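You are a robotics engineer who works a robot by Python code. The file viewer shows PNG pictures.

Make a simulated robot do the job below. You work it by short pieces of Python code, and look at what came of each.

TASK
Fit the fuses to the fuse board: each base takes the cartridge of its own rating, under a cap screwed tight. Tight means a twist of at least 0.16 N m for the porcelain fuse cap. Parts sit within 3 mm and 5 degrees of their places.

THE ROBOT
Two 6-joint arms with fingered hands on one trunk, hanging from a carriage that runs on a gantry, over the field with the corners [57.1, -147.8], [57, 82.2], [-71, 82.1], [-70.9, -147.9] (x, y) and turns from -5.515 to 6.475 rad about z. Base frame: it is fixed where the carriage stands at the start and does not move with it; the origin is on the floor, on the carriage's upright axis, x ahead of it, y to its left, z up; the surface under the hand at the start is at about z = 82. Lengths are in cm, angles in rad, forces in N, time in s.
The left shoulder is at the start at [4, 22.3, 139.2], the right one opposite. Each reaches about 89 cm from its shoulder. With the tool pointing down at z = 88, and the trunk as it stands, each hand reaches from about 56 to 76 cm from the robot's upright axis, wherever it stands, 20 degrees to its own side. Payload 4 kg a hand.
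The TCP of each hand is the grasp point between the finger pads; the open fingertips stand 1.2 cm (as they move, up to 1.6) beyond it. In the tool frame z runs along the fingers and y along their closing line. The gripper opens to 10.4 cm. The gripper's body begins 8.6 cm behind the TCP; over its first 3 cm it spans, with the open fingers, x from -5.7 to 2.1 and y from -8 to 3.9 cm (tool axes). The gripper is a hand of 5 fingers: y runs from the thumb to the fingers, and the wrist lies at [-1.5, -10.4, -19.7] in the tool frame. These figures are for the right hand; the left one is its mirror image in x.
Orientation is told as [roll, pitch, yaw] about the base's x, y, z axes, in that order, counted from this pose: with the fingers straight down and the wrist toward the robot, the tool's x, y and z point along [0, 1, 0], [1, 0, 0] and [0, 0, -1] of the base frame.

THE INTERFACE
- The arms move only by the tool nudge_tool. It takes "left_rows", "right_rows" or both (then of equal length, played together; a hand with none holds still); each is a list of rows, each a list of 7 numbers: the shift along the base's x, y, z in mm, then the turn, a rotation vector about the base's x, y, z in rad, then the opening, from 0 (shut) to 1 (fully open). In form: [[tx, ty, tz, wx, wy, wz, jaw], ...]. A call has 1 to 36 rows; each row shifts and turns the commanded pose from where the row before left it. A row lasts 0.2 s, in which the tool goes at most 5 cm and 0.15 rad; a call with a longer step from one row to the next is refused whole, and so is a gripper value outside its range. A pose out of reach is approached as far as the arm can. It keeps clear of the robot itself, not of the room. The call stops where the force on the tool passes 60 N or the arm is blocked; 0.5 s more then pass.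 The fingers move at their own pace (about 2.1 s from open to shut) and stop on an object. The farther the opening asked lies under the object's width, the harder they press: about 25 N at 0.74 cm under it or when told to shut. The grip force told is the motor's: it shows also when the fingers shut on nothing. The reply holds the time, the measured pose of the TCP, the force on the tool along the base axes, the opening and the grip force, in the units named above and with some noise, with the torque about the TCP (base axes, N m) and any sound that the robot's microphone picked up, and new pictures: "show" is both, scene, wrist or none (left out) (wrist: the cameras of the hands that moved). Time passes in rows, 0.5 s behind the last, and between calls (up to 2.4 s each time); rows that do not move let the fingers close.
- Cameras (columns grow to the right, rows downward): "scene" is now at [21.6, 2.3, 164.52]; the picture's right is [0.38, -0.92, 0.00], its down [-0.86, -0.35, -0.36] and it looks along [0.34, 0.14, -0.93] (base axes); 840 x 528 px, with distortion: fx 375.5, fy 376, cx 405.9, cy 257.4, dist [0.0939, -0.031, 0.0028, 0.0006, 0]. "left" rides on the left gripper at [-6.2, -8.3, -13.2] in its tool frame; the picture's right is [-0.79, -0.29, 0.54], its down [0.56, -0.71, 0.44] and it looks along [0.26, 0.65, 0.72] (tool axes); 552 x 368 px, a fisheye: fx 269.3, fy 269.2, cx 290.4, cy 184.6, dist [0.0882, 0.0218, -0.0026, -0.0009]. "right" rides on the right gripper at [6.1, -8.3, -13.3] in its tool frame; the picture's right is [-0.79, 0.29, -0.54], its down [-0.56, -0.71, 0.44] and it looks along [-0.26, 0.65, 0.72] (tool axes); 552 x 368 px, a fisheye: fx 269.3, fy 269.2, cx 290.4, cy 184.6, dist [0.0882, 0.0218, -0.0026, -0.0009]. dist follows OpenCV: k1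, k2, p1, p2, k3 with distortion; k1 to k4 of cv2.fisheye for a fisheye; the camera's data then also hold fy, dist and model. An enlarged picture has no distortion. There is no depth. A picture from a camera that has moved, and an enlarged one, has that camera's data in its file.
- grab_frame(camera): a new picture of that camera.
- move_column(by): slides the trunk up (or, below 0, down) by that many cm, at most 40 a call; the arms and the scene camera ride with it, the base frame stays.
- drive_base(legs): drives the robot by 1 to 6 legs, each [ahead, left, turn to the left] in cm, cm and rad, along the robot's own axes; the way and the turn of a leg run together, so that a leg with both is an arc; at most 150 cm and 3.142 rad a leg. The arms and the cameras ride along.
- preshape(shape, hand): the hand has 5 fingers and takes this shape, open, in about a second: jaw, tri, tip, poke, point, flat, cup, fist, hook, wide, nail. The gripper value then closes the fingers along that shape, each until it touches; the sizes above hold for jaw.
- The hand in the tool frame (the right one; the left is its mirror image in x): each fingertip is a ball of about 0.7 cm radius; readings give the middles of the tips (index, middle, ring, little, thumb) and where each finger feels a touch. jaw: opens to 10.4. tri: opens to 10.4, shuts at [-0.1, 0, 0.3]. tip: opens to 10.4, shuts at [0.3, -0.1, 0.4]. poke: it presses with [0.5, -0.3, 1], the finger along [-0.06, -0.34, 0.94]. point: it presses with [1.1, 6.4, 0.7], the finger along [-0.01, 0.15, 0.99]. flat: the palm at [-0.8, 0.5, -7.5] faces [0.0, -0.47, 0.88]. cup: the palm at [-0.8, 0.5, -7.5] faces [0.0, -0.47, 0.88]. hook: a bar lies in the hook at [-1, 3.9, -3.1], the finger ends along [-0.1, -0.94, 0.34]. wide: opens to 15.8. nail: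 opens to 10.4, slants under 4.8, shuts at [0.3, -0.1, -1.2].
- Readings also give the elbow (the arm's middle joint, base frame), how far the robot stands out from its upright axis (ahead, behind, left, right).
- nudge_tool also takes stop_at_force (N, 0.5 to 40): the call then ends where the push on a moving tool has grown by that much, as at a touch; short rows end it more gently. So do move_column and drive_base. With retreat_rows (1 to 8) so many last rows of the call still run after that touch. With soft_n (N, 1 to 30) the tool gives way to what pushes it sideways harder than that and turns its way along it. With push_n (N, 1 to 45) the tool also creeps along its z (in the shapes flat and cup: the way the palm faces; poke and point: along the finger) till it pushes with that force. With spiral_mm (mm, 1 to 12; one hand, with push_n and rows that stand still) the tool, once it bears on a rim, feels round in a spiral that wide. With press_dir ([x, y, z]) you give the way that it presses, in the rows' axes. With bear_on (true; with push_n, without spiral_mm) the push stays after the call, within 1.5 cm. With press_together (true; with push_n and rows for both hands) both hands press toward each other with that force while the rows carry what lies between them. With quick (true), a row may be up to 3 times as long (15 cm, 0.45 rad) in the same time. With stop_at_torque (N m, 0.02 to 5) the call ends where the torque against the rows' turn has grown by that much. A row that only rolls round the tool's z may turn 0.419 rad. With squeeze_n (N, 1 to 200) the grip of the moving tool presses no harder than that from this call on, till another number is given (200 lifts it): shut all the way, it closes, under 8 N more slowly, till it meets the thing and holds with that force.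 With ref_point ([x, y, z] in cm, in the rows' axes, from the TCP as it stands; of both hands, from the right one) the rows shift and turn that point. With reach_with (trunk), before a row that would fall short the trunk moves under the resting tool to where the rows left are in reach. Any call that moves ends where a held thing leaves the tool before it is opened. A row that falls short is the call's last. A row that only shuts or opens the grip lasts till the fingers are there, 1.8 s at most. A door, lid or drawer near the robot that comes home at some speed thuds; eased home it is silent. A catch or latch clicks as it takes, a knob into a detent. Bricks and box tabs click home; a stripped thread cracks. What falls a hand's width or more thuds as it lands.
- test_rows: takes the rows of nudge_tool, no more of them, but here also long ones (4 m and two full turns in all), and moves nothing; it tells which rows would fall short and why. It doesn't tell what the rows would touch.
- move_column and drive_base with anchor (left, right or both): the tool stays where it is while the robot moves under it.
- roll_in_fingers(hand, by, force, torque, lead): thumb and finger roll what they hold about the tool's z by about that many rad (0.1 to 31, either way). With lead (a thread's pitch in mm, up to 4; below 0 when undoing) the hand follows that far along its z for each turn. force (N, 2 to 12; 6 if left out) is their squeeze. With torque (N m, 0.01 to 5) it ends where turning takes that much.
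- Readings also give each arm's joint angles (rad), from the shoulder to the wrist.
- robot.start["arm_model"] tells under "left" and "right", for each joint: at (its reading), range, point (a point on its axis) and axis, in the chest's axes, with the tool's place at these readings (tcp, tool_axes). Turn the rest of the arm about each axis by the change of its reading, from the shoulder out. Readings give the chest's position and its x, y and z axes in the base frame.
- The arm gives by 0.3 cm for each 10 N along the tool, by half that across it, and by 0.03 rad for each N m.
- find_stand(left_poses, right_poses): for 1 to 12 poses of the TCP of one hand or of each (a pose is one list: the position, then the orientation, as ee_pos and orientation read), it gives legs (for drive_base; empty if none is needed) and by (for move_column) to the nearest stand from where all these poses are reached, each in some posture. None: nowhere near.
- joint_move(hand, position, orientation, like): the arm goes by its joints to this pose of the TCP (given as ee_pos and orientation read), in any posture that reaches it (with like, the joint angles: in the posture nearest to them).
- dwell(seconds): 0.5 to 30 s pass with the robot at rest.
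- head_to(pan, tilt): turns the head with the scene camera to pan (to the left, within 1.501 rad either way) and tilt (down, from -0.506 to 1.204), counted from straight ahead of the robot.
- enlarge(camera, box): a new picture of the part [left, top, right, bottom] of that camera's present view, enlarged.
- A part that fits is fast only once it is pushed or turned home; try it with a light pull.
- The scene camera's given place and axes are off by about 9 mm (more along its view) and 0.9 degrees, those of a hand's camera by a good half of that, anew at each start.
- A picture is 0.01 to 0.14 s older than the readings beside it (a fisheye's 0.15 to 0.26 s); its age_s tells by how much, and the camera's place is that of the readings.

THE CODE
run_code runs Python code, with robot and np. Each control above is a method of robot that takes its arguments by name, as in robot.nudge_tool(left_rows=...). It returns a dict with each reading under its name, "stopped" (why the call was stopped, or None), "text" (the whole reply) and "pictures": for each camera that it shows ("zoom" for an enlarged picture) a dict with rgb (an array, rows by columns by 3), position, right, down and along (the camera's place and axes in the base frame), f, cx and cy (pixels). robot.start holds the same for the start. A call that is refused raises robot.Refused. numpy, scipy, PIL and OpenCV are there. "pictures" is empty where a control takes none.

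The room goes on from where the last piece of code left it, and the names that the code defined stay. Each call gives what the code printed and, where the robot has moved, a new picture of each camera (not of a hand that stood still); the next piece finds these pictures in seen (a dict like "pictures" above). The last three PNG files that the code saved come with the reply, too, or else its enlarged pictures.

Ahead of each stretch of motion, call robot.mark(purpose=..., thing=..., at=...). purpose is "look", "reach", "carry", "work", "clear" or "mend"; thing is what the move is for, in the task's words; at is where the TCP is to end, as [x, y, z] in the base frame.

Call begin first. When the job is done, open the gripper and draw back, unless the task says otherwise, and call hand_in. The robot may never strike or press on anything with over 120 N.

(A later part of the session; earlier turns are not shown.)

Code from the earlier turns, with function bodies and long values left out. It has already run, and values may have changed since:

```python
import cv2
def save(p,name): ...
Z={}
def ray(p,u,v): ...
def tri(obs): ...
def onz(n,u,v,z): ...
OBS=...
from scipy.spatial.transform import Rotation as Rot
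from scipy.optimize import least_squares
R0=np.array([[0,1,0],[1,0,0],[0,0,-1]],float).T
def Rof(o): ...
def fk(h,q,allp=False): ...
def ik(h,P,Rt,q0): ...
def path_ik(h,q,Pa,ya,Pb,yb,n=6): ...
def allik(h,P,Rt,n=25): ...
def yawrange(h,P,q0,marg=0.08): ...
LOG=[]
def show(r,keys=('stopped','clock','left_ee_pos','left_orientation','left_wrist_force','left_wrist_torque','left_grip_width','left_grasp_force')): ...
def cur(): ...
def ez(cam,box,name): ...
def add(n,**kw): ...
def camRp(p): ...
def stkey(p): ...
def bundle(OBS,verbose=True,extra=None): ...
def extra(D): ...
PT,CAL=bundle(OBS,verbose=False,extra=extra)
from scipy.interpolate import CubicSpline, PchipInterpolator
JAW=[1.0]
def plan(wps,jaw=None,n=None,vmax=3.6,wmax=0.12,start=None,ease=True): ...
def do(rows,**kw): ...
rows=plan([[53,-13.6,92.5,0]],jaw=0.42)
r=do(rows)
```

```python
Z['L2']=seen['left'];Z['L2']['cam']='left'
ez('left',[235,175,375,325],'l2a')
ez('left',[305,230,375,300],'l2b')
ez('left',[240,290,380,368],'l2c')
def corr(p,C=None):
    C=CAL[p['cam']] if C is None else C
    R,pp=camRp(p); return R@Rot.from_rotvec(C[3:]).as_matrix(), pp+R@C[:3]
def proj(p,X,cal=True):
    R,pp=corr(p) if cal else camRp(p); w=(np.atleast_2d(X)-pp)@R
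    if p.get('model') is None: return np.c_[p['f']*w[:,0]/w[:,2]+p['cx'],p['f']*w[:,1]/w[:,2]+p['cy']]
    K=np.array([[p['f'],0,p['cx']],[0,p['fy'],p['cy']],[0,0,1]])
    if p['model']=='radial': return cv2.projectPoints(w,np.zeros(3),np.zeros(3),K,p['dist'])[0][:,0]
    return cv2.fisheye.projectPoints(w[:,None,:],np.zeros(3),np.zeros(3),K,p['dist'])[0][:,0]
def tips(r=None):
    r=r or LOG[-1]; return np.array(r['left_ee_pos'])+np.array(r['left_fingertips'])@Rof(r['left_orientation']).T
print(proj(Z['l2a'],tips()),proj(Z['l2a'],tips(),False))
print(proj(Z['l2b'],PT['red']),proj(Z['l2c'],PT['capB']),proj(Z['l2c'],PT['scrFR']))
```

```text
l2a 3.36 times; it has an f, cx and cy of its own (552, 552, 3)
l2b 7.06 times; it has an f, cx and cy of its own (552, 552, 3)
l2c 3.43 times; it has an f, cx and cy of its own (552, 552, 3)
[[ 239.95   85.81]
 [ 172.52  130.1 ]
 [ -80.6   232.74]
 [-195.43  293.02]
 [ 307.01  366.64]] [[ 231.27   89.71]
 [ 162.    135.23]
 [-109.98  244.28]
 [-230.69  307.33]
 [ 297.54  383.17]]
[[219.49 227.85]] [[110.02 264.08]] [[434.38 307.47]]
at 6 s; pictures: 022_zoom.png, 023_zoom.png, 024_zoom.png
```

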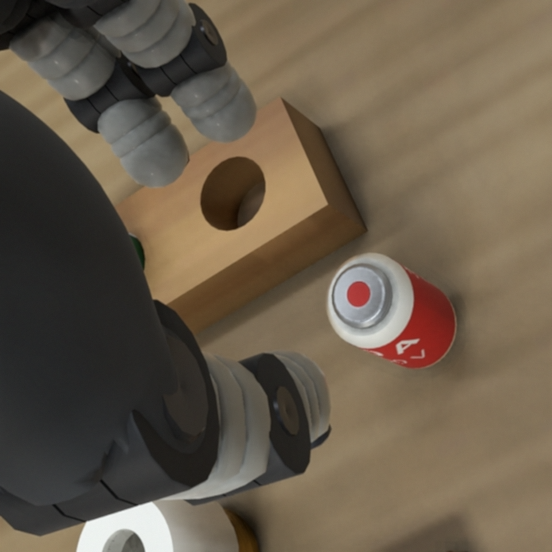

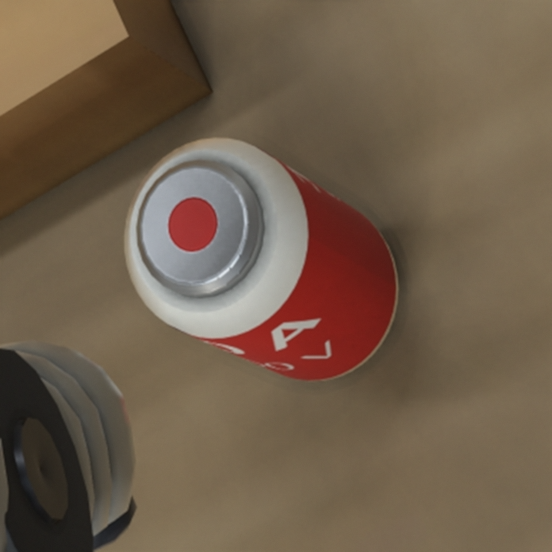

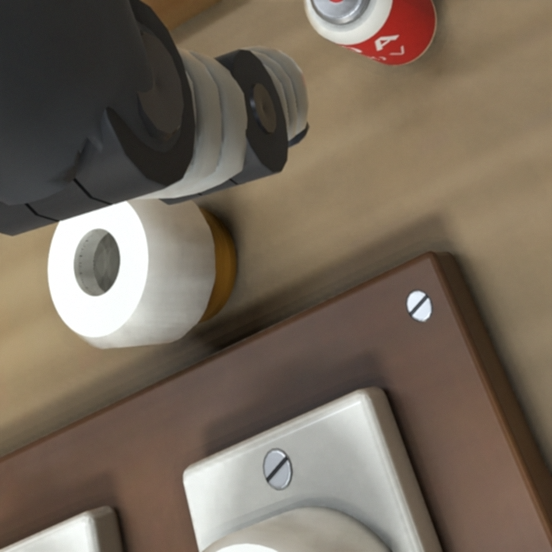

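```python
add('l2b',red=(192.5,224.5)); add('l2c',capB=(97.5,262.5),scrFR=(419,306),scr20f=(277.5,469.5))
ez('left',[240,175,310,240],'l2d')
ez('left',[275,262,335,322],'l2e')
PT,CAL=bundle(OBS,extra=extra)
print(proj(Z['l2d'],tips()),proj(Z['l2e'],tips()), Z['l2d']['f'],Z['l2e']['f'])
```

```text
l2d 7.65 times; it has an f, cx and cy of its own (552, 552, 3)
l2e 7.65 times; it has an f, cx and cy of its own (552, 552, 3)
cost 25.2 n 61
C [[-0.1866  0.4509  0.7691  0.014  -0.0089  0.0006]
 [-0.0981 -0.0104 -0.7741  0.0001  0.0022 -0.001 ]
 [-0.1333 -0.2511  0.6007  0.0009  0.0033  0.0046]] 
od [ 0.085  -0.1896 -0.0001]
red [ 52.89 -13.65  87.29] [0.3  0.29 0.29]
green [58.53 -5.99 87.73] [0.32 0.31 0.3 ]
capB [50.32 -5.27 86.67] [0.31 0.3  0.28]
blue [ 36.78 -14.07  87.29] [0.29 0.29 0.29]
base20 [42.56 -7.5  87.81] [0.3  0.29 0.29]
scrFR [ 47.18 -11.36  83.76] [0.3  0.29 0.3 ]
scrNR [ 38.02 -11.36  83.76] [0.3  0.29 0.3 ]
scr20n [39.71 -7.5  85.  ] [0.3 0.3 0.3]
scrFL [47.15  3.94 83.76] [0.33 0.32 0.3 ]
grey [58.5   3.12 87.63] [0.34 0.33 0.34]
capA [43.25  9.85 86.68] [0.33 0.33 0.28]
base10 [42.56  0.04 87.81] [0.31 0.31 0.29]
scrNL [37.99  3.95 83.76] [0.33 0.32 0.3 ]
scr10n [39.7   0.06 85.01] [0.32 0.31 0.3 ]
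scr20f [45.49 -7.49 84.99] [0.31 0.3  0.29]
con20 [42.6  -7.48 85.34] [0.31 0.3  0.45]
con10 [42.57  0.07 85.53] [0.32 0.31 0.45]
[[ 425.86  222.37]
 [ 274.21  321.79]
 [-302.36  551.59]
 [-560.26  686.09]
 [ 570.62  855.2 ]] [[ 185.26 -466.23]
 [  33.61 -366.81]
 [-542.96 -137.01]
 [-800.86   -2.51]
 [ 330.02  166.6 ]] 2059.2 2059.2
at 6 s; pictures: 025_zoom.png, 026_zoom.png
```

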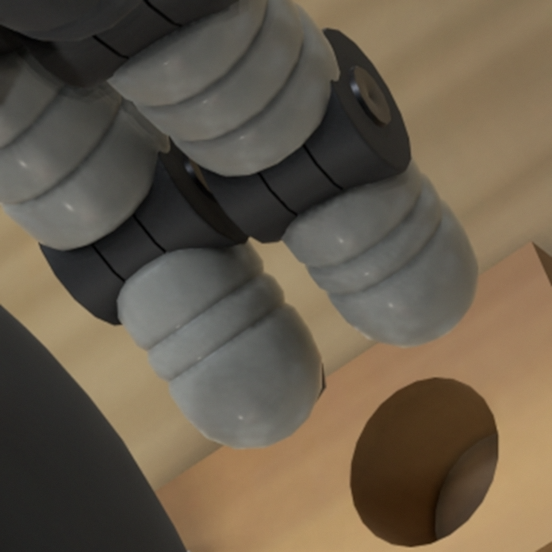

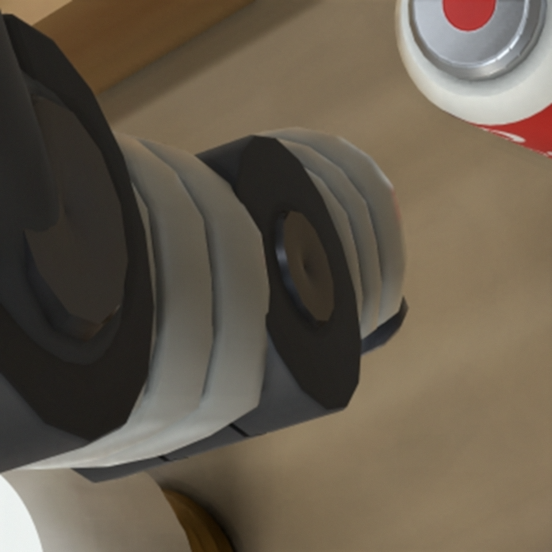

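```python
tp=tips(); KNOWN={'ix2':(tp[0],0.07),'mi2':(tp[1],0.07),'th2':(tp[4],0.15)}
add('l2d',ix2=(403,270),mi2=(247,372)); add('l2e',th2=(306,230))
import inspect
def bundle(OBS,verbose=True,extra=None,only=None):
    names=[k for k in OBS if len(OBS[k])>=2 or k in KNOWN]
    sts=[];stof={}
    for k in names:
        for n,u,v in OBS[k]:
            if n in stof: continue
            p=Z[n]
            for i,s in enumerate(sts):
                if s['cam']==p['cam'] and np.linalg.norm(s['position']-p['position'])<0.4 and np.linalg.norm(s['right']-p['right'])<0.01: stof[n]=i;break
            else: sts.append(p); stof[n]=len(sts)-1
    cams=['scene','left','right']; sig={'scene':([0.6,0.6,1.0],0.012),'left':([0.35,0.35,0.6],0.007),'right':([0.35,0.35,0.6],0.007)}
    X0=np.array([KNOWN[k][0] if k in KNOWN else tri(OBS[k])[0] for k in names])
    rows=[]
    for j,k in enumerate(names):
        for n,u,v in OBS[k]:
            o,d=ray(Z[n],u,v); R,pp=camRp(Z[n]); dc=R.T@d
            rows.append((j,n,stof[n],cams.index(Z[n]['cam']),dc,max(1.0/Z[n]['f'],0.0008),k,R,pp))
    pre=[min(np.linalg.norm(s['position']-Z[n]['position']) for n in('S0','R0','L0'))<1 for s in sts]
    def unpack(x): return x[:18].reshape(3,6),x[18:21],x[21:21+6*len(sts)].reshape(-1,6),x[21+6*len(sts):].reshape(-1,3)
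    J=np.array([r[0] for r in rows]);SI=np.array([r[2] for r in rows]);CI=np.array([r[3] for r in rows]);DC=np.array([r[4] for r in rows]);SG=np.array([r[5] for r in rows]);RR=np.array([r[7] for r in rows]);PP=np.array([r[8] for r in rows]);PRE=np.array(pre)[SI]
    def f(x):
        C,od,S,X=unpack(x); res=[]
        RC=Rot.from_rotvec(C[:,3:].copy()).as_matrix(); RS=Rot.from_rotvec(S[:,3:].copy()).as_matrix(); Ro=Rot.from_rotvec([0,0,od[2]]).as_matrix()
        pp=PP+np.einsum('nij,nj->ni',RR,C[CI,:3])+S[SI,:3]; R=RS[SI]@RR@RC[CI]
        pp[PRE]=pp[PRE]@Ro.T+[od[0],od[1],0]; R[PRE]=Ro@R[PRE]
        w=np.einsum('nji,nj->ni',R,X[J]-pp); w/=np.linalg.norm(w,axis=1)[:,None]; res.append(((w-DC)/SG[:,None]).ravel())
        for i,c in enumerate(cams): res.append(C[i,:3]/sig[c][0]);res.append(C[i,3:]/sig[c][1])
        res.append(od/[0.4,0.4,0.004]); res.append((S/([0.04]*3+[0.0012]*3)).ravel())
        D=dict(zip(names,X))
        for k in KNOWN: res.append((D[k]-KNOWN[k][0])/KNOWN[k][1])
        if extra: res.append(np.array(extra(D)))
        return np.concatenate(res)
    s=least_squares(f,np.r_[np.zeros(21+6*len(sts)),X0.ravel()],x_scale='jac')
    C,od,S,X=unpack(s.x); cov=np.linalg.inv(s.jac.T@s.jac); sd=unpack(np.sqrt(np.diag(cov)))
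    if verbose:
        print('cost',round(2*s.cost,1),'n',len(rows)); 
        with np.printoptions(precision=4): print('C',C[1],sd[0][1],'\nod',od)
        for k,x,e in zip(names,X,sd[3]):
            if only is None or k in only: print(k,x,e,(x-KNOWN[k][0]) if k in KNOWN else '')
        for i,rw in enumerate(rows):
            e=np.linalg.norm(s.fun[3*i:3*i+3])
            if e>2.5: print('big',rw[6],rw[1],round(e,1))
    return dict(zip(names,X)),dict(zip(cams,C))
PT,CAL=bundle(OBS,extra=extra)
```

```text
cost 21.9 n 64
C [ 0.1155 -0.3905 -0.683   0.003   0.0019 -0.0009] [0.1002 0.1168 0.2986 0.0048 0.0038 0.0032] 
od [ 0.0933 -0.2813 -0.0004]
red [ 53.22 -14.03  87.32] [0.19 0.13 0.28] 
green [58.85 -6.4  87.76] [0.2  0.15 0.28] 
capB [50.66 -5.66 86.7 ] [0.18 0.15 0.26] 
blue [ 37.14 -14.43  87.33] [0.17 0.15 0.28] 
base20 [42.91 -7.87 87.83] [0.18 0.15 0.28] 
scrFR [ 47.52 -11.74  83.79] [0.18 0.14 0.28] 
scrNR [ 38.38 -11.73  83.79] [0.18 0.15 0.29] 
scr20n [40.08 -7.87 85.03] [0.18 0.16 0.29] 
scrFL [47.52  3.53 83.79] [0.2  0.18 0.28] 
grey [58.84  2.7  87.66] [0.23 0.18 0.32] 
capA [43.62  9.43 86.7 ] [0.2  0.19 0.26] 
base10 [42.92 -0.35 87.83] [0.19 0.16 0.28] 
scrNL [38.37  3.55 83.79] [0.19 0.18 0.29] 
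scr10n [40.07 -0.33 85.03] [0.19 0.17 0.29] 
scr20f [45.84 -7.88 85.01] [0.18 0.15 0.28] 
con20 [42.95 -7.85 85.38] [0.19 0.16 0.45] 
con10 [42.93 -0.32 85.57] [0.19 0.17 0.44] 
ix2 [ 56.04 -14.52  92.31] [0.06 0.05 0.06] [-0.   -0.01 -0.01]
mi2 [ 56.08 -12.65  92.3 ] [0.06 0.05 0.06] [-0.01  0.03  0.01]
th2 [ 50.13 -13.77  92.42] [0.1  0.08 0.13] [-0.02 -0.03 -0.02]
at 6 s; pictures: none, as the robot has not moved
```

```python
def cray(n,u,v):
    p=Z[n]; o,d=ray(p,u,v); R,pp=camRp(p); Rc,pc=corr(p); return pc,Rc@R.T@d
def conz(n,u,v,z):
    o,d=cray(n,u,v); return o+d*(z-o[2])/d[2]
def fitcirc(n,pts,xy):
    def f(x): return [np.linalg.norm(conz(n,u,v,x[0])[:2]-xy[:2])-x[1] for u,v in pts]
    s=least_squares(f,[xy[2]-0.5,1.1]); return s.x[0]-xy[2],s.x[1],np.abs(s.fun).max()
print('red metal top',fitcirc('l2b',[(142,222),(192,165),(245,225),(194,283)],PT['red']))
print('label top',fitcirc('l2b',[(283,167),(302,200),(308,240),(298,283),(270,320),(238,338),(205,340)],PT['red']))
print('label bottom',fitcirc('l2b',[(382,235),(395,270),(396,300),(385,335),(360,364),(325,378),(295,378)],PT['red']))
print('cap top',fitcirc('l2c',[(50,265),(60,315),(92,338),(130,318),(148,262),(138,215)],PT['capB']))
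print('cap hole',fitcirc('l2c',[(75,262),(98,229),(120,260),(97,296)],PT['capB']))
print('cap bottom of head',fitcirc('l2c',[(200,208),(213,240),(214,275),(203,315),(180,338)],PT['capB']))
print('cap sleeve bottom',fitcirc('l2c',[(222,222),(234,245),(237,268),(230,295),(213,316)],PT['capB']))
print('base hole',fitcirc('s3',[(263,118),(313,68),(363,118),(313,169)],PT['base20']))
print('base outer',fitcirc('s3',[(241,118),(313,47),(385,118),(313,189)],PT['base20']))
print('gauge20',fitcirc('l1b',[(298,232),(318,220),(337,240),(320,253)],PT['base20']))
ez('scene',[265,195,295,225],'s2a')
ez('scene',[295,203,335,240],'s2b')
```

```text
red metal top (np.float64(0.0521843021289925), np.float64(0.6320278650857084), np.float64(0.01273923479126915))
label top (np.float64(-0.5664757441672208), np.float64(1.107333500728682), np.float64(0.02768638918614652))
label bottom (np.float64(-3.317573183394856), np.float64(1.0867888946184012), np.float64(0.008749514572166772))
cap top (np.float64(0.027978082885496747), np.float64(1.481181405577295), np.float64(0.017987369782791918))
cap hole (np.float64(0.045182859162054), np.float64(0.6799606316145604), np.float64(0.015350373944823303))
cap bottom of head (np.float64(-2.479731507263679), np.float64(1.7361341980644078), np.float64(0.04344072303248114))
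cap sleeve bottom (np.float64(-10.748473776737512), np.float64(3.0605608567095084), np.float64(0.6742350337327685))
base hole (np.float64(-0.6683417508829024), np.float64(1.4610289608685934), np.float64(0.1815462785478652))
base outer (np.float64(-0.6061217970810446), np.float64(2.0687018436763895), np.float64(0.18257481120146446))
gauge20 (np.float64(-2.4618842703141155), np.float64(0.660703732367055), np.float64(0.05010855039224327))
s2a 16.14 times; it has an f, cx and cy of its own (526, 840, 3)
s2b 14.29 times; it has an f, cx and cy of its own (526, 840, 3)
at 6 s; pictures: 027_zoom.png, 028_zoom.png
```

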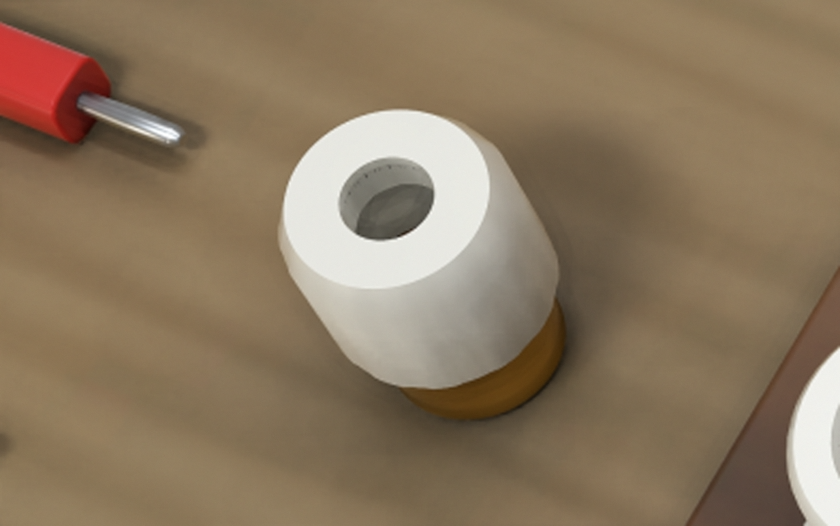

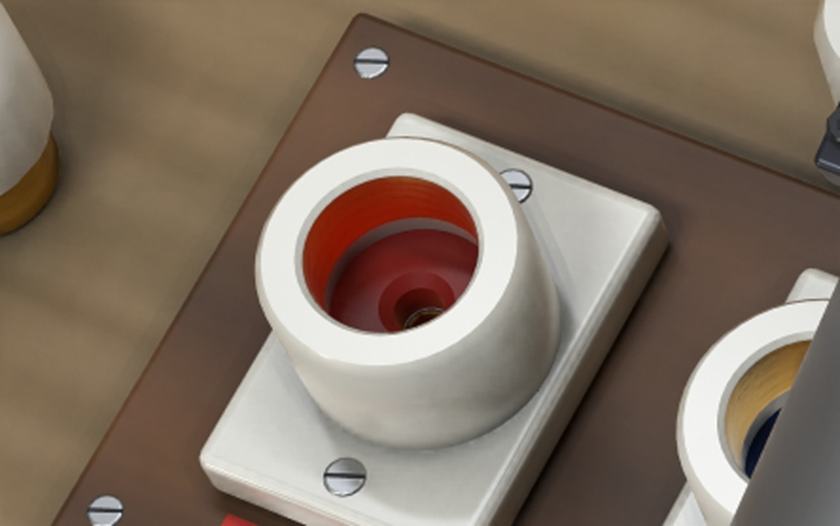

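```python
robot.mark(purpose='reach',thing='10 A cartridge',at=[53.17,-14.15,86.55])
rows=plan([[53.17,-14.15,90,0],[53.17,-14.15,86.55,0]],jaw=0.38,vmax=1.8)
r=do(rows)
ez('left',[245,185,345,285],'l3a')
print(proj(Z['l3a'],PT['red']),proj(Z['l3a'],tips()))
```

```text
clock: 7.7
left_ee_pos: [53.07, -14.0, 86.38]
left_orientation: [0.0, 0.003, 0.001]
left_wrist_force: [0.8, 0.2, -0.1]
left_wrist_torque: [-0.02, -0.04, 0.03]
left_grip_width: 3.95
left_grasp_force: 0.0
left_fingertips: [[-0.82, 2.67, 0.41], [0.96, 2.7, 0.43], [2.57, -0.77, -5.48], [4.2, -1.01, -6.07], [-0.03, -2.8, 0.32]]
left_joint angles: [0.354, -0.073, 0.0, 1.248, -0.08, -0.958, 0.017]
left joints allow a turn about the tool's z of: [1.396, -1.571]
chest position: [-6.91, -38.03, 139.18]
l3a 5.27 times; it has an f, cx and cy of its own (552, 552, 3)
[[183.69 295.33]] [[ 239.49  135.9 ]
 [ 137.12  204.12]
 [-284.29  376.79]
 [-456.54  469.62]
 [ 319.35  555.34]]
at 8 s; pictures: scene, left, 030_zoom.png
```

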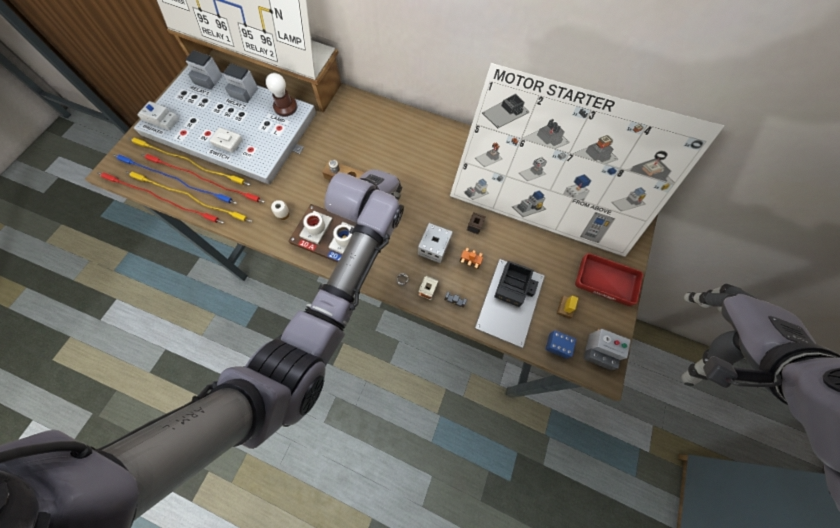

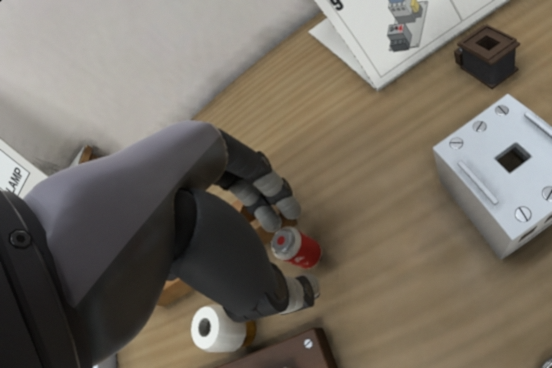

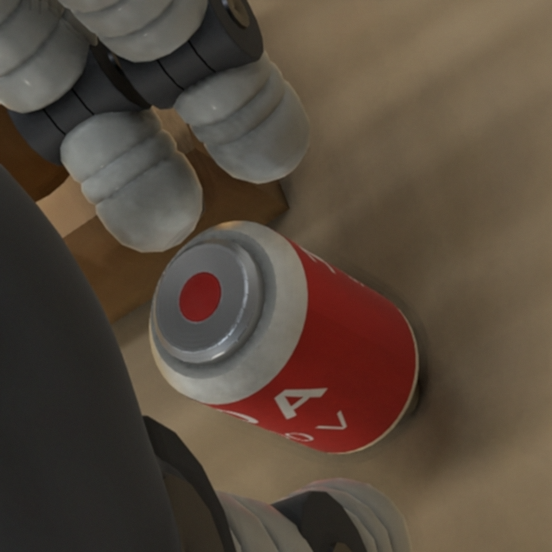

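```python
r=LOG[-1]; Rt=Rof(r['left_orientation'])
for p in (seen['left'],Z['l3a']): print((p['position']-np.array(r['left_ee_pos']))@Rt)
for i in range(5):
    g=robot.grab_frame(camera='left'); p=g['pictures']['left']; print(p['position'],p['along']*100,g.get('left_ee_pos'))
print(g.keys())
print([ (n,Z[n]['position']) for n in ('L2','l2a','l2b','l2c','l2d','l2e')], LOG[-2]['left_ee_pos'])
```

```text
[ -6.3   -8.18 -13.29]
[ -6.3   -8.18 -13.29]
[ 44.94 -20.31  99.69] [ 64.58  25.91 -71.82] None
[ 44.94 -20.31  99.69] [ 64.58  25.91 -71.82] None
[ 44.94 -20.31  99.69] [ 64.58  25.91 -71.82] None
[ 44.94 -20.31  99.69] [ 64.58  25.91 -71.82] None
[ 44.94 -20.31  99.69] [ 64.58  25.91 -71.82] None
dict_keys(['stopped', 'text', 'taken', 'pictures'])
[('L2', array([ 45.03, -19.72, 106.16])), ('l2a', array([ 45.03, -19.72, 106.16])), ('l2b', array([ 45.03, -19.72, 106.16])), ('l2c', array([ 45.03, -19.72, 106.16])), ('l2d', array([ 45.03, -19.72, 106.16])), ('l2e', array([ 45.03, -19.72, 106.16]))] [53.17, -13.71, 92.72]
at 8 s; pictures: none, as the robot has not moved
```

```python
def fkw(r,chest=None,axes=None):
    p,R=fk('left',r['left_joint angles']); A=np.array(r['chest axes']).T
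    return np.array(r['chest position'])+A@p, A@R
with np.printoptions(precision=3):
  for r in [robot.start]+LOG:
    p,R=fkw(r); cam=r['pictures'].get('left')
    print(p,np.array(r['left_ee_pos'])-p,Rot.from_matrix(Rof(r['left_orientation'])@R.T).as_rotvec(), None if cam is None else (cam['position']-p)@R, r['chest position'])
print(LOG[-1]['left_joint angles'],LOG[-1]['left_ee_pos'])
for n in ('L0','L1','L2','l3a'):
    with np.printoptions(precision=4): print(camRp(Z[n])[0].T.ravel())
```

```text
[ 59.29   42.59  108.208] [ 0.05  -0.05   0.132] [ 0.     0.001 -0.002] [ -6.46   -8.019 -13.352] [0.03, 0.06, 139.08]
[ 51.98    5.063 108.304] [-0.16  -0.103 -0.144] [-0.001 -0.     0.001] None [-6.91, -37.98, 139.18]
[ 51.975   5.022 108.308] [-0.155 -0.112 -0.128] [-0.001 -0.     0.001] None [-6.91, -38.03, 139.18]
[ 53.233 -13.518  92.718] [-0.063 -0.192  0.002] [-0.001  0.001  0.   ] None [-6.91, -38.02, 139.18]
[ 53.124 -13.939  86.34 ] [-0.054 -0.061  0.04 ] [-0.001  0.002  0.001] None [-6.91, -38.03, 139.18]
[0.354, -0.073, 0.0, 1.248, -0.08, -0.958, 0.017] [53.07, -14.0, 86.38]
[-0.288  -0.7886 -0.5433 -0.7055  0.5583 -0.4364  0.6476  0.2576 -0.7172]
[-0.2808 -0.7915 -0.5429 -0.7111  0.5514 -0.4363  0.6447  0.2635 -0.7176]
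[-0.2892 -0.7886 -0.5427 -0.7066  0.5583 -0.4348  0.6459  0.2578 -0.7186]
[-0.2873 -0.7891 -0.5429 -0.7074  0.557  -0.4351  0.6458  0.2591 -0.7182]
at 8 s; pictures: none, as the robot has not moved
```

```python
MR=np.mean([Rof(r['left_orientation']).T@camRp(Z[n])[0] for r,n in ((robot.start,'L0'),(LOG[0],'L1'),(LOG[2],'L2'),(LOG[3],'l3a'))],axis=0)
U,_,Vt=np.linalg.svd(MR); MR=U@Vt; MP=np.array([-6.2,-8.3,-13.2])
def setpose(p,r):
    P_,R=fkw(r); Rc=R@MR
    p.setdefault('pos_given',p['position']); p['position']=P_+R@MP; p['right'],p['down'],p['along']=Rc.T; p['r']=r
for ns,r in ((('L0','l1'),robot.start),(('L1','l1a','l1b'),LOG[0]),(('L2','l2a','l2b','l2c','l2d','l2e'),LOG[2]),(('l3a',),LOG[3])):
    for n in ns: setpose(Z[n],r)
def tips(r=None):
    r=r or LOG[-1]; P_,R=fkw(r); return P_+np.array(r['left_fingertips'])@R.T
def ez(cam,box,name):
    r=robot.enlarge(camera=cam,box=box); Z[name]=r['pictures']['zoom']; Z[name]['cam']=cam
    if cam=='left': setpose(Z[name],LOG[-1])
    print(name,r['text'][:12]); return Z[name]
def cur():
    P_,R=fkw(LOG[-1]); return P_,Rot.from_matrix(R@R0.T).as_euler('xyz')
tp=tips(LOG[2]); t3=tips(LOG[3]); KNOWN={'ix2':(tp[0],0.07),'mi2':(tp[1],0.07),'th2':(tp[4],0.15),'ix3':(t3[0],0.07),'mi3':(t3[1],0.07)}
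add('l3a',red=(199.5,297),ix3=(257,130),mi3=(149,199))
ez('left',[185,295,325,368],'l3b')
PT,CAL=bundle(OBS,extra=extra)
def intool(X,r=None):
    P_,R=fkw(r or LOG[-1]); return (np.array(X)-P_)@R
print(intool(PT['red']),proj(Z['l3b'],[PT['capB'],PT['scrFR']]))
```

```text
l3b 3.39 times; 
cost 22.9 n 67
C [-0.1791 -0.4994 -0.5524  0.0009  0.0036  0.0013] [0.0875 0.1004 0.2858 0.0043 0.0037 0.003 ] 
od [ 0.1686 -0.0419 -0.0002]
red [ 53.41 -13.75  87.01] [0.18 0.12 0.26] 
green [59.09 -6.05 87.48] [0.19 0.13 0.26] 
capB [50.83 -5.31 86.42] [0.18 0.14 0.24] 
blue [ 37.2  -14.13  87.02] [0.17 0.14 0.26] 
base20 [43.02 -7.53 87.55] [0.17 0.14 0.26] 
scrFR [ 47.66 -11.43  83.48] [0.17 0.13 0.27] 
scrNR [ 38.44 -11.41  83.48] [0.17 0.14 0.27] 
scr20n [40.16 -7.52 84.73] [0.17 0.15 0.27] 
scrFL [47.67  3.97 83.48] [0.19 0.16 0.27] 
grey [59.08  3.11 87.38] [0.22 0.17 0.31] 
capA [43.75  9.91 86.42] [0.2  0.18 0.25] 
base10 [43.04  0.05 87.55] [0.18 0.15 0.26] 
scrNL [38.45  4.   83.48] [0.18 0.17 0.27] 
scr10n [40.15  0.08 84.73] [0.18 0.16 0.27] 
scr20f [45.96 -7.53 84.72] [0.17 0.14 0.26] 
con20 [43.05 -7.51 85.09] [0.18 0.15 0.43] 
con10 [43.04  0.08 85.28] [0.19 0.16 0.43] 
ix2 [ 56.08 -14.34  92.28] [0.05 0.04 0.06] [-0.02 -0.03 -0.03]
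mi2 [ 56.13 -12.49  92.27] [0.05 0.05 0.06] [-0.03  0.   -0.02]
th2 [ 50.23 -13.6   92.42] [0.1  0.07 0.13] [ 0.01 -0.05 -0.02]
ix3 [ 55.79 -14.76  85.93] [0.05 0.04 0.06] [0. 0. 0.]
mi3 [ 55.84 -12.93  85.95] [0.05 0.05 0.06] [0.02 0.05 0.04]
[ 0.19  0.29 -0.67] [[100.26 247.77]
 [485.86 302.45]]
at 8 s; pictures: 037_zoom.png
```

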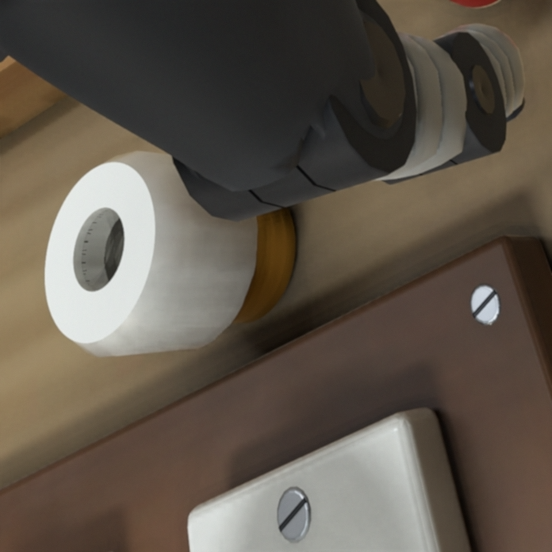

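```python
add('l3b',capB=(98.5,249.5),scrFR=(485.5,305),scr20f=(294.5,514))
r=do([[1.8,0.5,0,0,0,0,0.0],[0,0,0,0,0,0,0.0],[0,0,0,0,0,0,0.0]],squeeze_n=7.5)
ez('left',[245,185,345,285],'l4a')
print(proj(Z['l4a'],PT['red']),intool(PT['red']))
```

```text
clock: 8.8
left_ee_pos: [53.3, -13.94, 86.27]
left_orientation: [0.0, 0.003, 0.001]
left_wrist_force: [0.0, -0.4, 0.5]
left_mean force: [-0.13, -0.26, -0.27]
left_wrist_torque: [-0.01, -0.02, 0.0]
left_grip_width: 1.51
left_grasp_force: 0.0
left_fingertips: [[-0.66, 1.25, 0.49], [1.04, 1.41, 0.33], [2.57, -0.77, -5.48], [4.2, -1.01, -6.07], [0.04, -1.96, 0.3]]
left_touch: [[-0.25, 0.8, 0.51], [0.72, 0.8, 0.42], -, -, [0.03, -1.28, 0.29]]
left_joint angles: [0.36, -0.072, 0.0, 1.239, -0.077, -0.955, 0.019]
left joints allow a turn about the tool's z of: [1.396, -1.571]
chest position: [-6.91, -38.03, 139.18]
l4a 5.27 times; 
[[202.17 308.29]] [ 0.21  0.1  -0.69]
at 9 s; pictures: scene, left, 039_zoom.png
```

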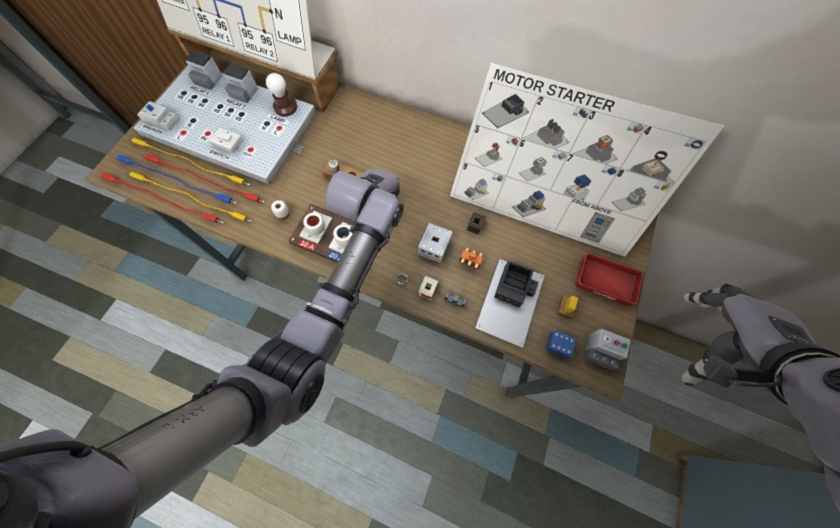

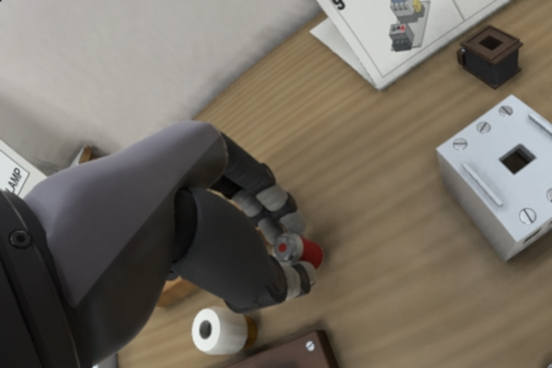

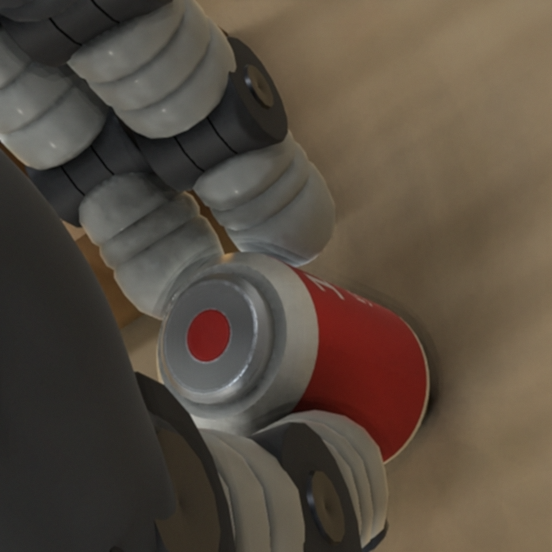

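```python
robot.mark(purpose='carry',thing='10 A cartridge',at=[43.2,-0.18,93.2])
p,o=cur()
rows=[[0,0,0,0,0,0,0.0]]+plan([[p[0],p[1],89.5,0],[p[0]-2.0,p[1]+3,93.6,0],[44.2,-1.8,94.2,0],[43.2,-0.18,93.2,0]],jaw=0.0,vmax=2.6)
r=do(rows)
ez('left',[245,185,345,285],'l5a')
ez('left',[255,215,385,345],'l5b')
```

```text
clock: 11.9
left_ee_pos: [43.1, -0.09, 93.2]
left_orientation: [-0.002, 0.0, -0.008]
left_wrist_force: [-0.4, 0.3, -0.5]
left_wrist_torque: [-0.01, 0.0, 0.03]
left_grip_width: 1.35
left_grasp_force: 5.0
left_fingertips: [[-0.57, 0.99, 0.4], [1.02, 1.35, 0.49], [2.68, -0.49, -6.38], [4.34, -0.8, -7.09], [-0.01, -1.75, 0.37]]
left_touch: [[-0.26, 0.58, 0.37], [0.68, 0.9, 0.28], -, -, [0.12, -1.24, 0.31]]
left_joint angles: [0.063, 0.358, 0.0, 1.792, 0.332, -1.197, 0.066]
left joints allow a turn about the tool's z of: [1.92, -2.269]
chest position: [-6.97, -38.08, 139.12]
l5a 5.27 times; 
l5b 3.66 times;
at 12 s; pictures: scene, left, 042_zoom.png, 043_zoom.png
```

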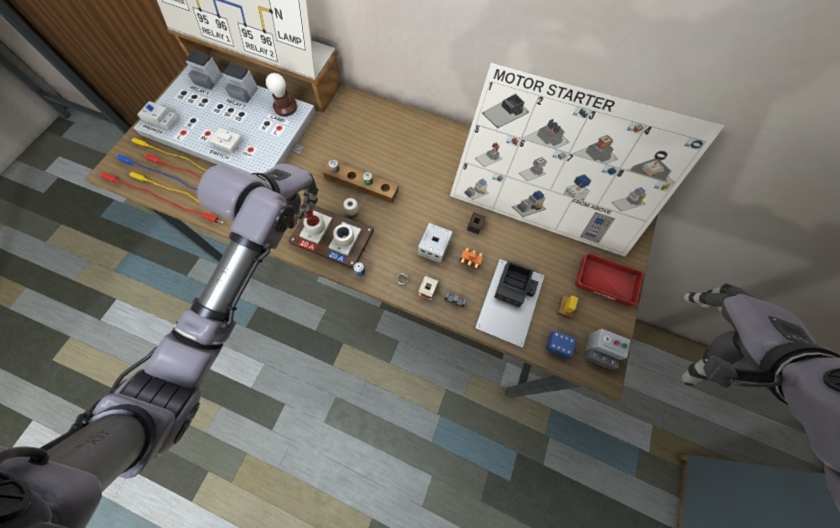

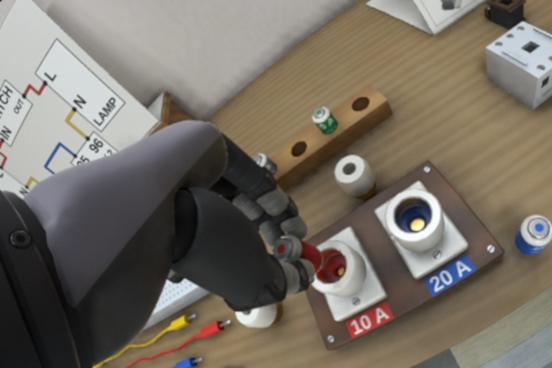

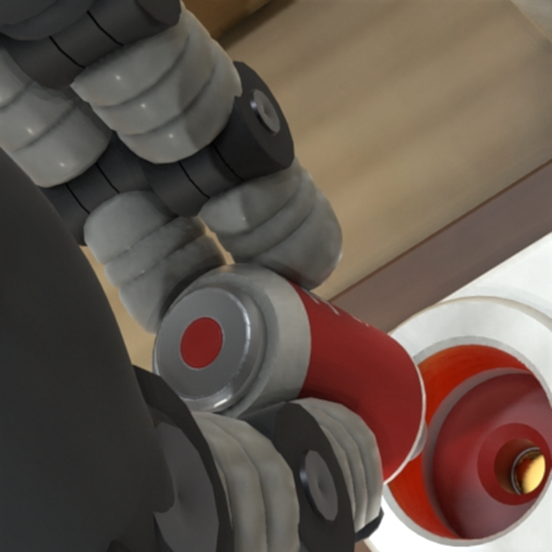

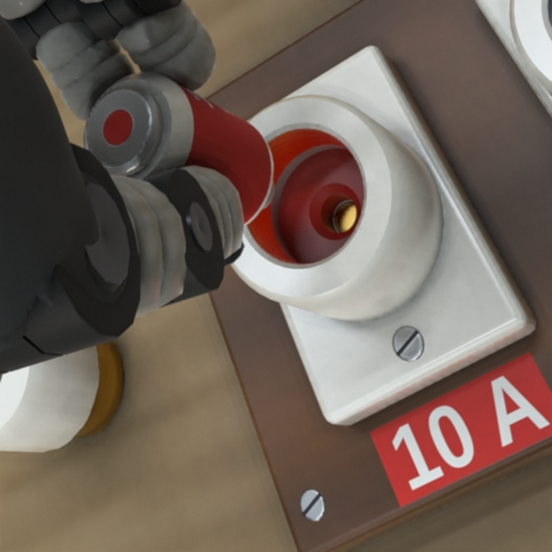

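```python
ez('scene',[290,195,335,245],'s5a')
ez('left',[375,160,505,290],'l5c')
ez('left',[490,195,552,275],'l5d')
```

```text
s5a 10.58 times;
l5c 3.11 times; 
l5d 4.64 times;
at 12 s; pictures: 045_zoom.png, 046_zoom.png, 047_zoom.png
```

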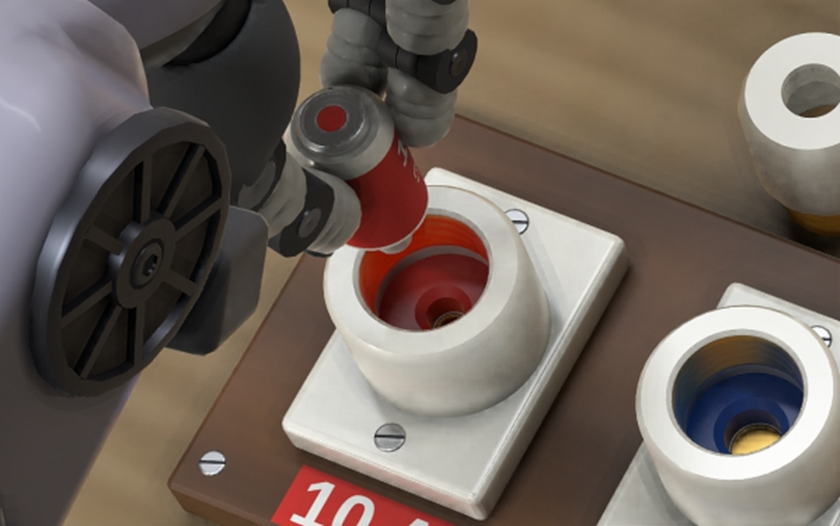

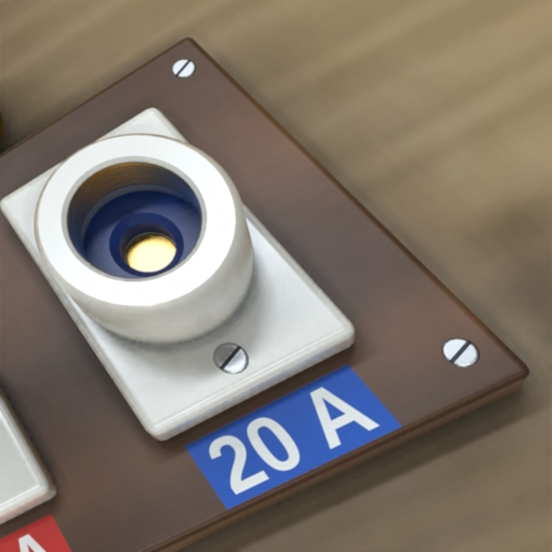

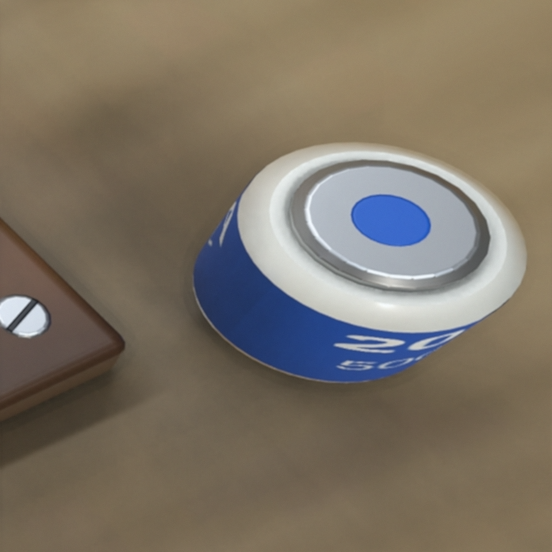

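```python
src=None
add('l5b',scr10n=(408.5,343.5),scrNL=(312.5,505.5))
add('l5c',scrFR=(183.5,68),scrNR=(461,352.5),scr20n=(231.5,358),base20=(134.5,219.5))
add('l5d',blue=(391,220))
add('s5a',scr10n=(390,437),scrNL=(212,463.5),base10=(423.5,272),base20=(738,394),held5=(331.5,118.5))
add('l5a',held5=(201.5,343))
print(Z['s5a']['position'],Z['s1a']['position'],Z['s2b']['position'])
# the scene camera stands still: use one pose for all its pictures since the drive
def fixscene(p):
    for k in ('position','right','down','along'): p[k]=Z['s1a'][k]
for n in ('s5a','s2a','s2b'): fixscene(Z[n])
add('s2a',capA=(386.5,198.5)); add('s2b',scrFL=(371.5,62.5),scr10n=(344.5,476),scrNL=(105,511),base10=(391.5,253.5))
PT,CAL=bundle(OBS,extra=extra)
def ring_res(n,u,v,T,a,h,rad):
    o,d=cray(n,u,v); c=T+a*h; X=o+d*((c-o)@a)/(d@a); return np.linalg.norm(X-c)-rad
def fitaxis(T0,dots,rings):
    def f(x):
        T=x[:3]; a=np.array([x[3],x[4],1]);a/=np.linalg.norm(a); e=[]
        for n,u,v in dots:
            o,d=cray(n,u,v); e+=list(np.cross(d,T-o))
        for n,h,rad,pts in rings: e+=[ring_res(n,u,v,T,a,h,rad) for u,v in pts]
        return e
    s=least_squares(f,np.r_[T0,0,0]); a=np.array([s.x[3],s.x[4],1]); return s.x[:3],a/np.linalg.norm(a),np.abs(s.fun).max()
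print('profile',fitcirc('l2b',[(382,235),(395,270),(396,300),(385,335),(360,364),(325,378),(295,378)],PT['red']),fitcirc('l2b',[(283,167),(302,200),(308,240),(298,283),(270,320),(238,338),(205,340)],PT['red']))
T,a,e=fitaxis(PT['held5'],[('l5a',201.5,343),('s5a',331.5,118.5)],[('l5a',-3.36,1.1,[(405,352),(420,385),(423,410),(415,445),(398,470)]),('s5a',-3.36,1.1,[(427,200),(421,222),(405,240),(380,249),(355,246)])])
print(T,a*100,e,'foot',T-5*a,'in tool',intool(T),intool(T-5*a),cur())
```

```text
[ 14.61 -35.59 164.52] [ 14.62 -35.54 164.52] [ 14.61 -35.58 164.52]
cost 38.8 n 88
C [-0.2606 -0.6131 -0.5293 -0.005   0.0057 -0.004 ] [0.0722 0.086  0.2806 0.0033 0.0028 0.0024] 
od [-0.0176 -0.1008  0.0008]
red [ 53.37 -13.79  87.08] [0.17 0.11 0.23] 
green [59.01 -6.07 87.52] [0.18 0.12 0.25] 
capB [50.75 -5.38 86.47] [0.17 0.12 0.23] 
blue [ 37.18 -14.28  87.08] [0.16 0.12 0.23] 
base20 [42.92 -7.66 87.56] [0.16 0.12 0.24] 
scrFR [ 47.6  -11.52  83.57] [0.16 0.11 0.23] 
scrNR [ 38.4  -11.56  83.56] [0.16 0.12 0.24] 
scr20n [40.08 -7.67 84.8 ] [0.16 0.12 0.25] 
scrFL [47.52  3.85 83.56] [0.18 0.14 0.24] 
grey [58.94  3.07 87.42] [0.2  0.15 0.29] 
capA [43.57  9.75 86.47] [0.18 0.15 0.23] 
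base10 [42.92 -0.07 87.56] [0.17 0.13 0.24] 
scrNL [38.32  3.83 83.57] [0.17 0.14 0.24] 
scr10n [40.05 -0.07 84.8 ] [0.17 0.13 0.25] 
scr20f [45.9  -7.64 84.78] [0.16 0.12 0.24] 
con20 [42.99 -7.63 85.14] [0.18 0.14 0.41] 
con10 [42.93 -0.04 85.32] [0.18 0.13 0.4 ] 
ix2 [ 56.09 -14.34  92.29] [0.05 0.04 0.06] [-0.01 -0.02 -0.02]
mi2 [ 56.13 -12.48  92.27] [0.05 0.05 0.06] [-0.03  0.01 -0.02]
th2 [ 50.24 -13.62  92.42] [0.09 0.07 0.13] [ 0.03 -0.07 -0.02]
ix3 [ 55.79 -14.76  85.93] [0.05 0.04 0.06] [-0. -0. -0.]
mi3 [ 55.83 -12.94  85.94] [0.05 0.05 0.06] [0.   0.04 0.03]
held5 [42.81  0.27 94.02] [0.31 0.27 0.51] 
profile (np.float64(-3.336868769396432), np.float64(1.0949318599141926), np.float64(0.009337071781824635)) (np.float64(-0.5256102960854889), np.float64(1.114041282460667), np.float64(0.02071285908470566))
[42.71  0.21 94.09] [ 1.13  1.48 99.98] 0.043765936167531994 foot [42.66  0.13 89.09] in tool [ 0.29 -0.38 -0.93] [ 0.23 -0.43  4.07] (array([43.09, -0.09, 93.16]), array([-0.  ,  0.  , -0.01]))
at 12 s; pictures: none, as the robot has not moved
```

```python
robot.mark(purpose='carry',thing='10 A cartridge',at=[43.28,-0.33,89.2])
rows=[[1.0,-1.3,-4,0,0,0,0],[0.9,-1.1,-5,0,0,0,0]]+[[0,0,-5,0,0,0,0]]*3+[[0,0,-3.5,0,0,0,0],[0,0,-2.5,0,0,0,0]]+[[0,0,-1.5,0,0,0,0]]*10
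r=do(rows,stop_at_force=2.5)
print(cur())
ez('left',[245,185,375,315],'l6a')
ez('scene',[290,195,335,245],'s6a')
```

```text
clock: 16.0
left_ee_pos: [43.38, -0.47, 89.05]
left_orientation: [-0.001, 0.0, -0.008]
left_wrist_force: [0.0, 0.5, 1.0]
left_wrist_torque: [0.01, 0.04, 0.0]
left_grip_width: 1.31
left_grasp_force: 6.1
left_fingertips: [[-0.57, 0.99, 0.4], [1.02, 1.35, 0.49], [2.7, -0.35, -6.55], [4.33, -0.68, -6.98], [-0.01, -1.75, 0.37]]
left_touch: [[-0.34, 0.65, 0.38], [0.75, 0.88, 0.46], -, -, [0.09, -1.2, 0.32]]
left_joint angles: [0.063, 0.305, 0.0, 1.674, 0.3, -1.086, 0.017]
left joints allow a turn about the tool's z of: [2.269, -2.967]
chest position: [-6.97, -38.06, 139.12]
stopped in row 17 (left hand): the force on the tool changed by as much as was asked; the commanded pose now lies on the row's line, as far along as the tool got
(array([43.36, -0.47, 89.01]), array([-0.  , -0.  , -0.01]))
l6a 3.90 times; 
s6a 10.58 times;
at 16 s; pictures: scene, left, 049_zoom.png, 050_zoom.png
```

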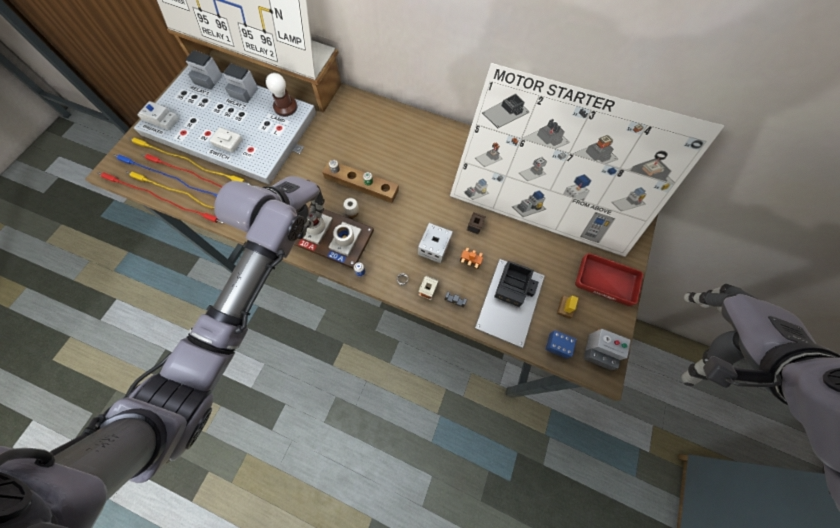

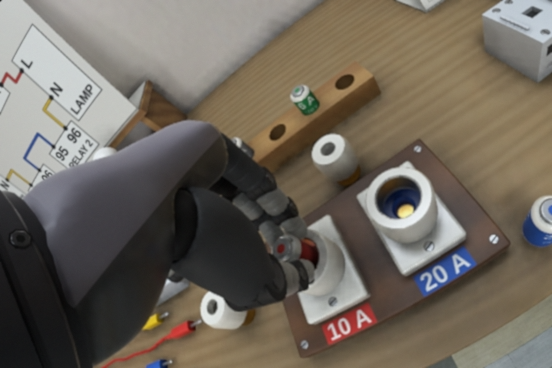

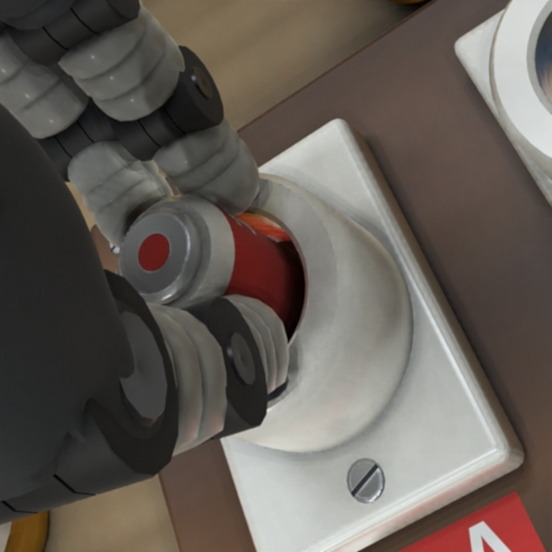

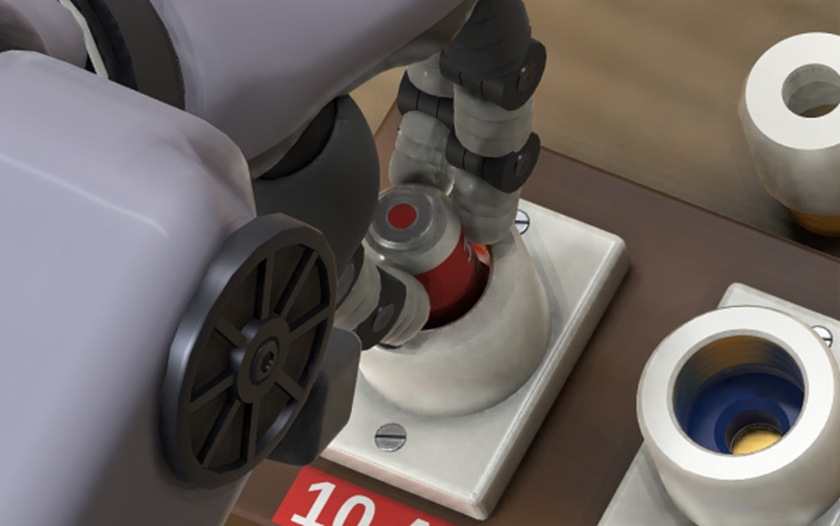

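```python
add('l6a',scr10n=(366,480.5),held6=(153.5,251.5)); add('s6a',held6=(402,216)); fixscene(Z['s6a'])
ez('left',[365,160,445,240],'l6b')
ez('left',[195,280,265,345],'l6c')
ez('left',[305,125,370,195],'l6d')
print('chamfer top',fitcirc('l5a',[(477,460),(490,432),(520,423),(500,497),(525,504)],PT['base10']))
print('hole top',fitcirc('l5a',[(495,465),(503,446),(522,438),(503,487),(522,495)],PT['base10']))
print('contact',fitcirc('l5a',[(513,470),(522,452),(537,448),(520,489)],PT['base10']))
print('rim hole',fitcirc('l5a',[(465,345),(425,360),(510,355),(540,385),(400,510),(440,537),(480,541),(525,517)],PT['base10']))
print(tri([('l6a',153.5,251.5),('s6a',402,216)]))
```

```text
l6b 5.89 times; 
l6c 6.68 times; 
l6d 7.65 times; 
chamfer top (np.float64(-1.997158891059371), np.float64(0.6125156378422975), np.float64(0.07039856408940293))
hole top (np.float64(19.608997950038443), np.float64(10.252739480869417), np.float64(3.7481129311345285e-13))
contact (np.float64(19.60899794965688), np.float64(10.252739480689067), np.float64(4.5563552930616424e-12))
rim hole (np.float64(-0.25471406109485883), np.float64(1.425097257457226), np.float64(0.016158435898029788))
(array([41.95, -1.09, 90.86]), [0.33, 0.33])
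at 16 s; pictures: 052_zoom.png, 053_zoom.png, 054_zoom.png
```

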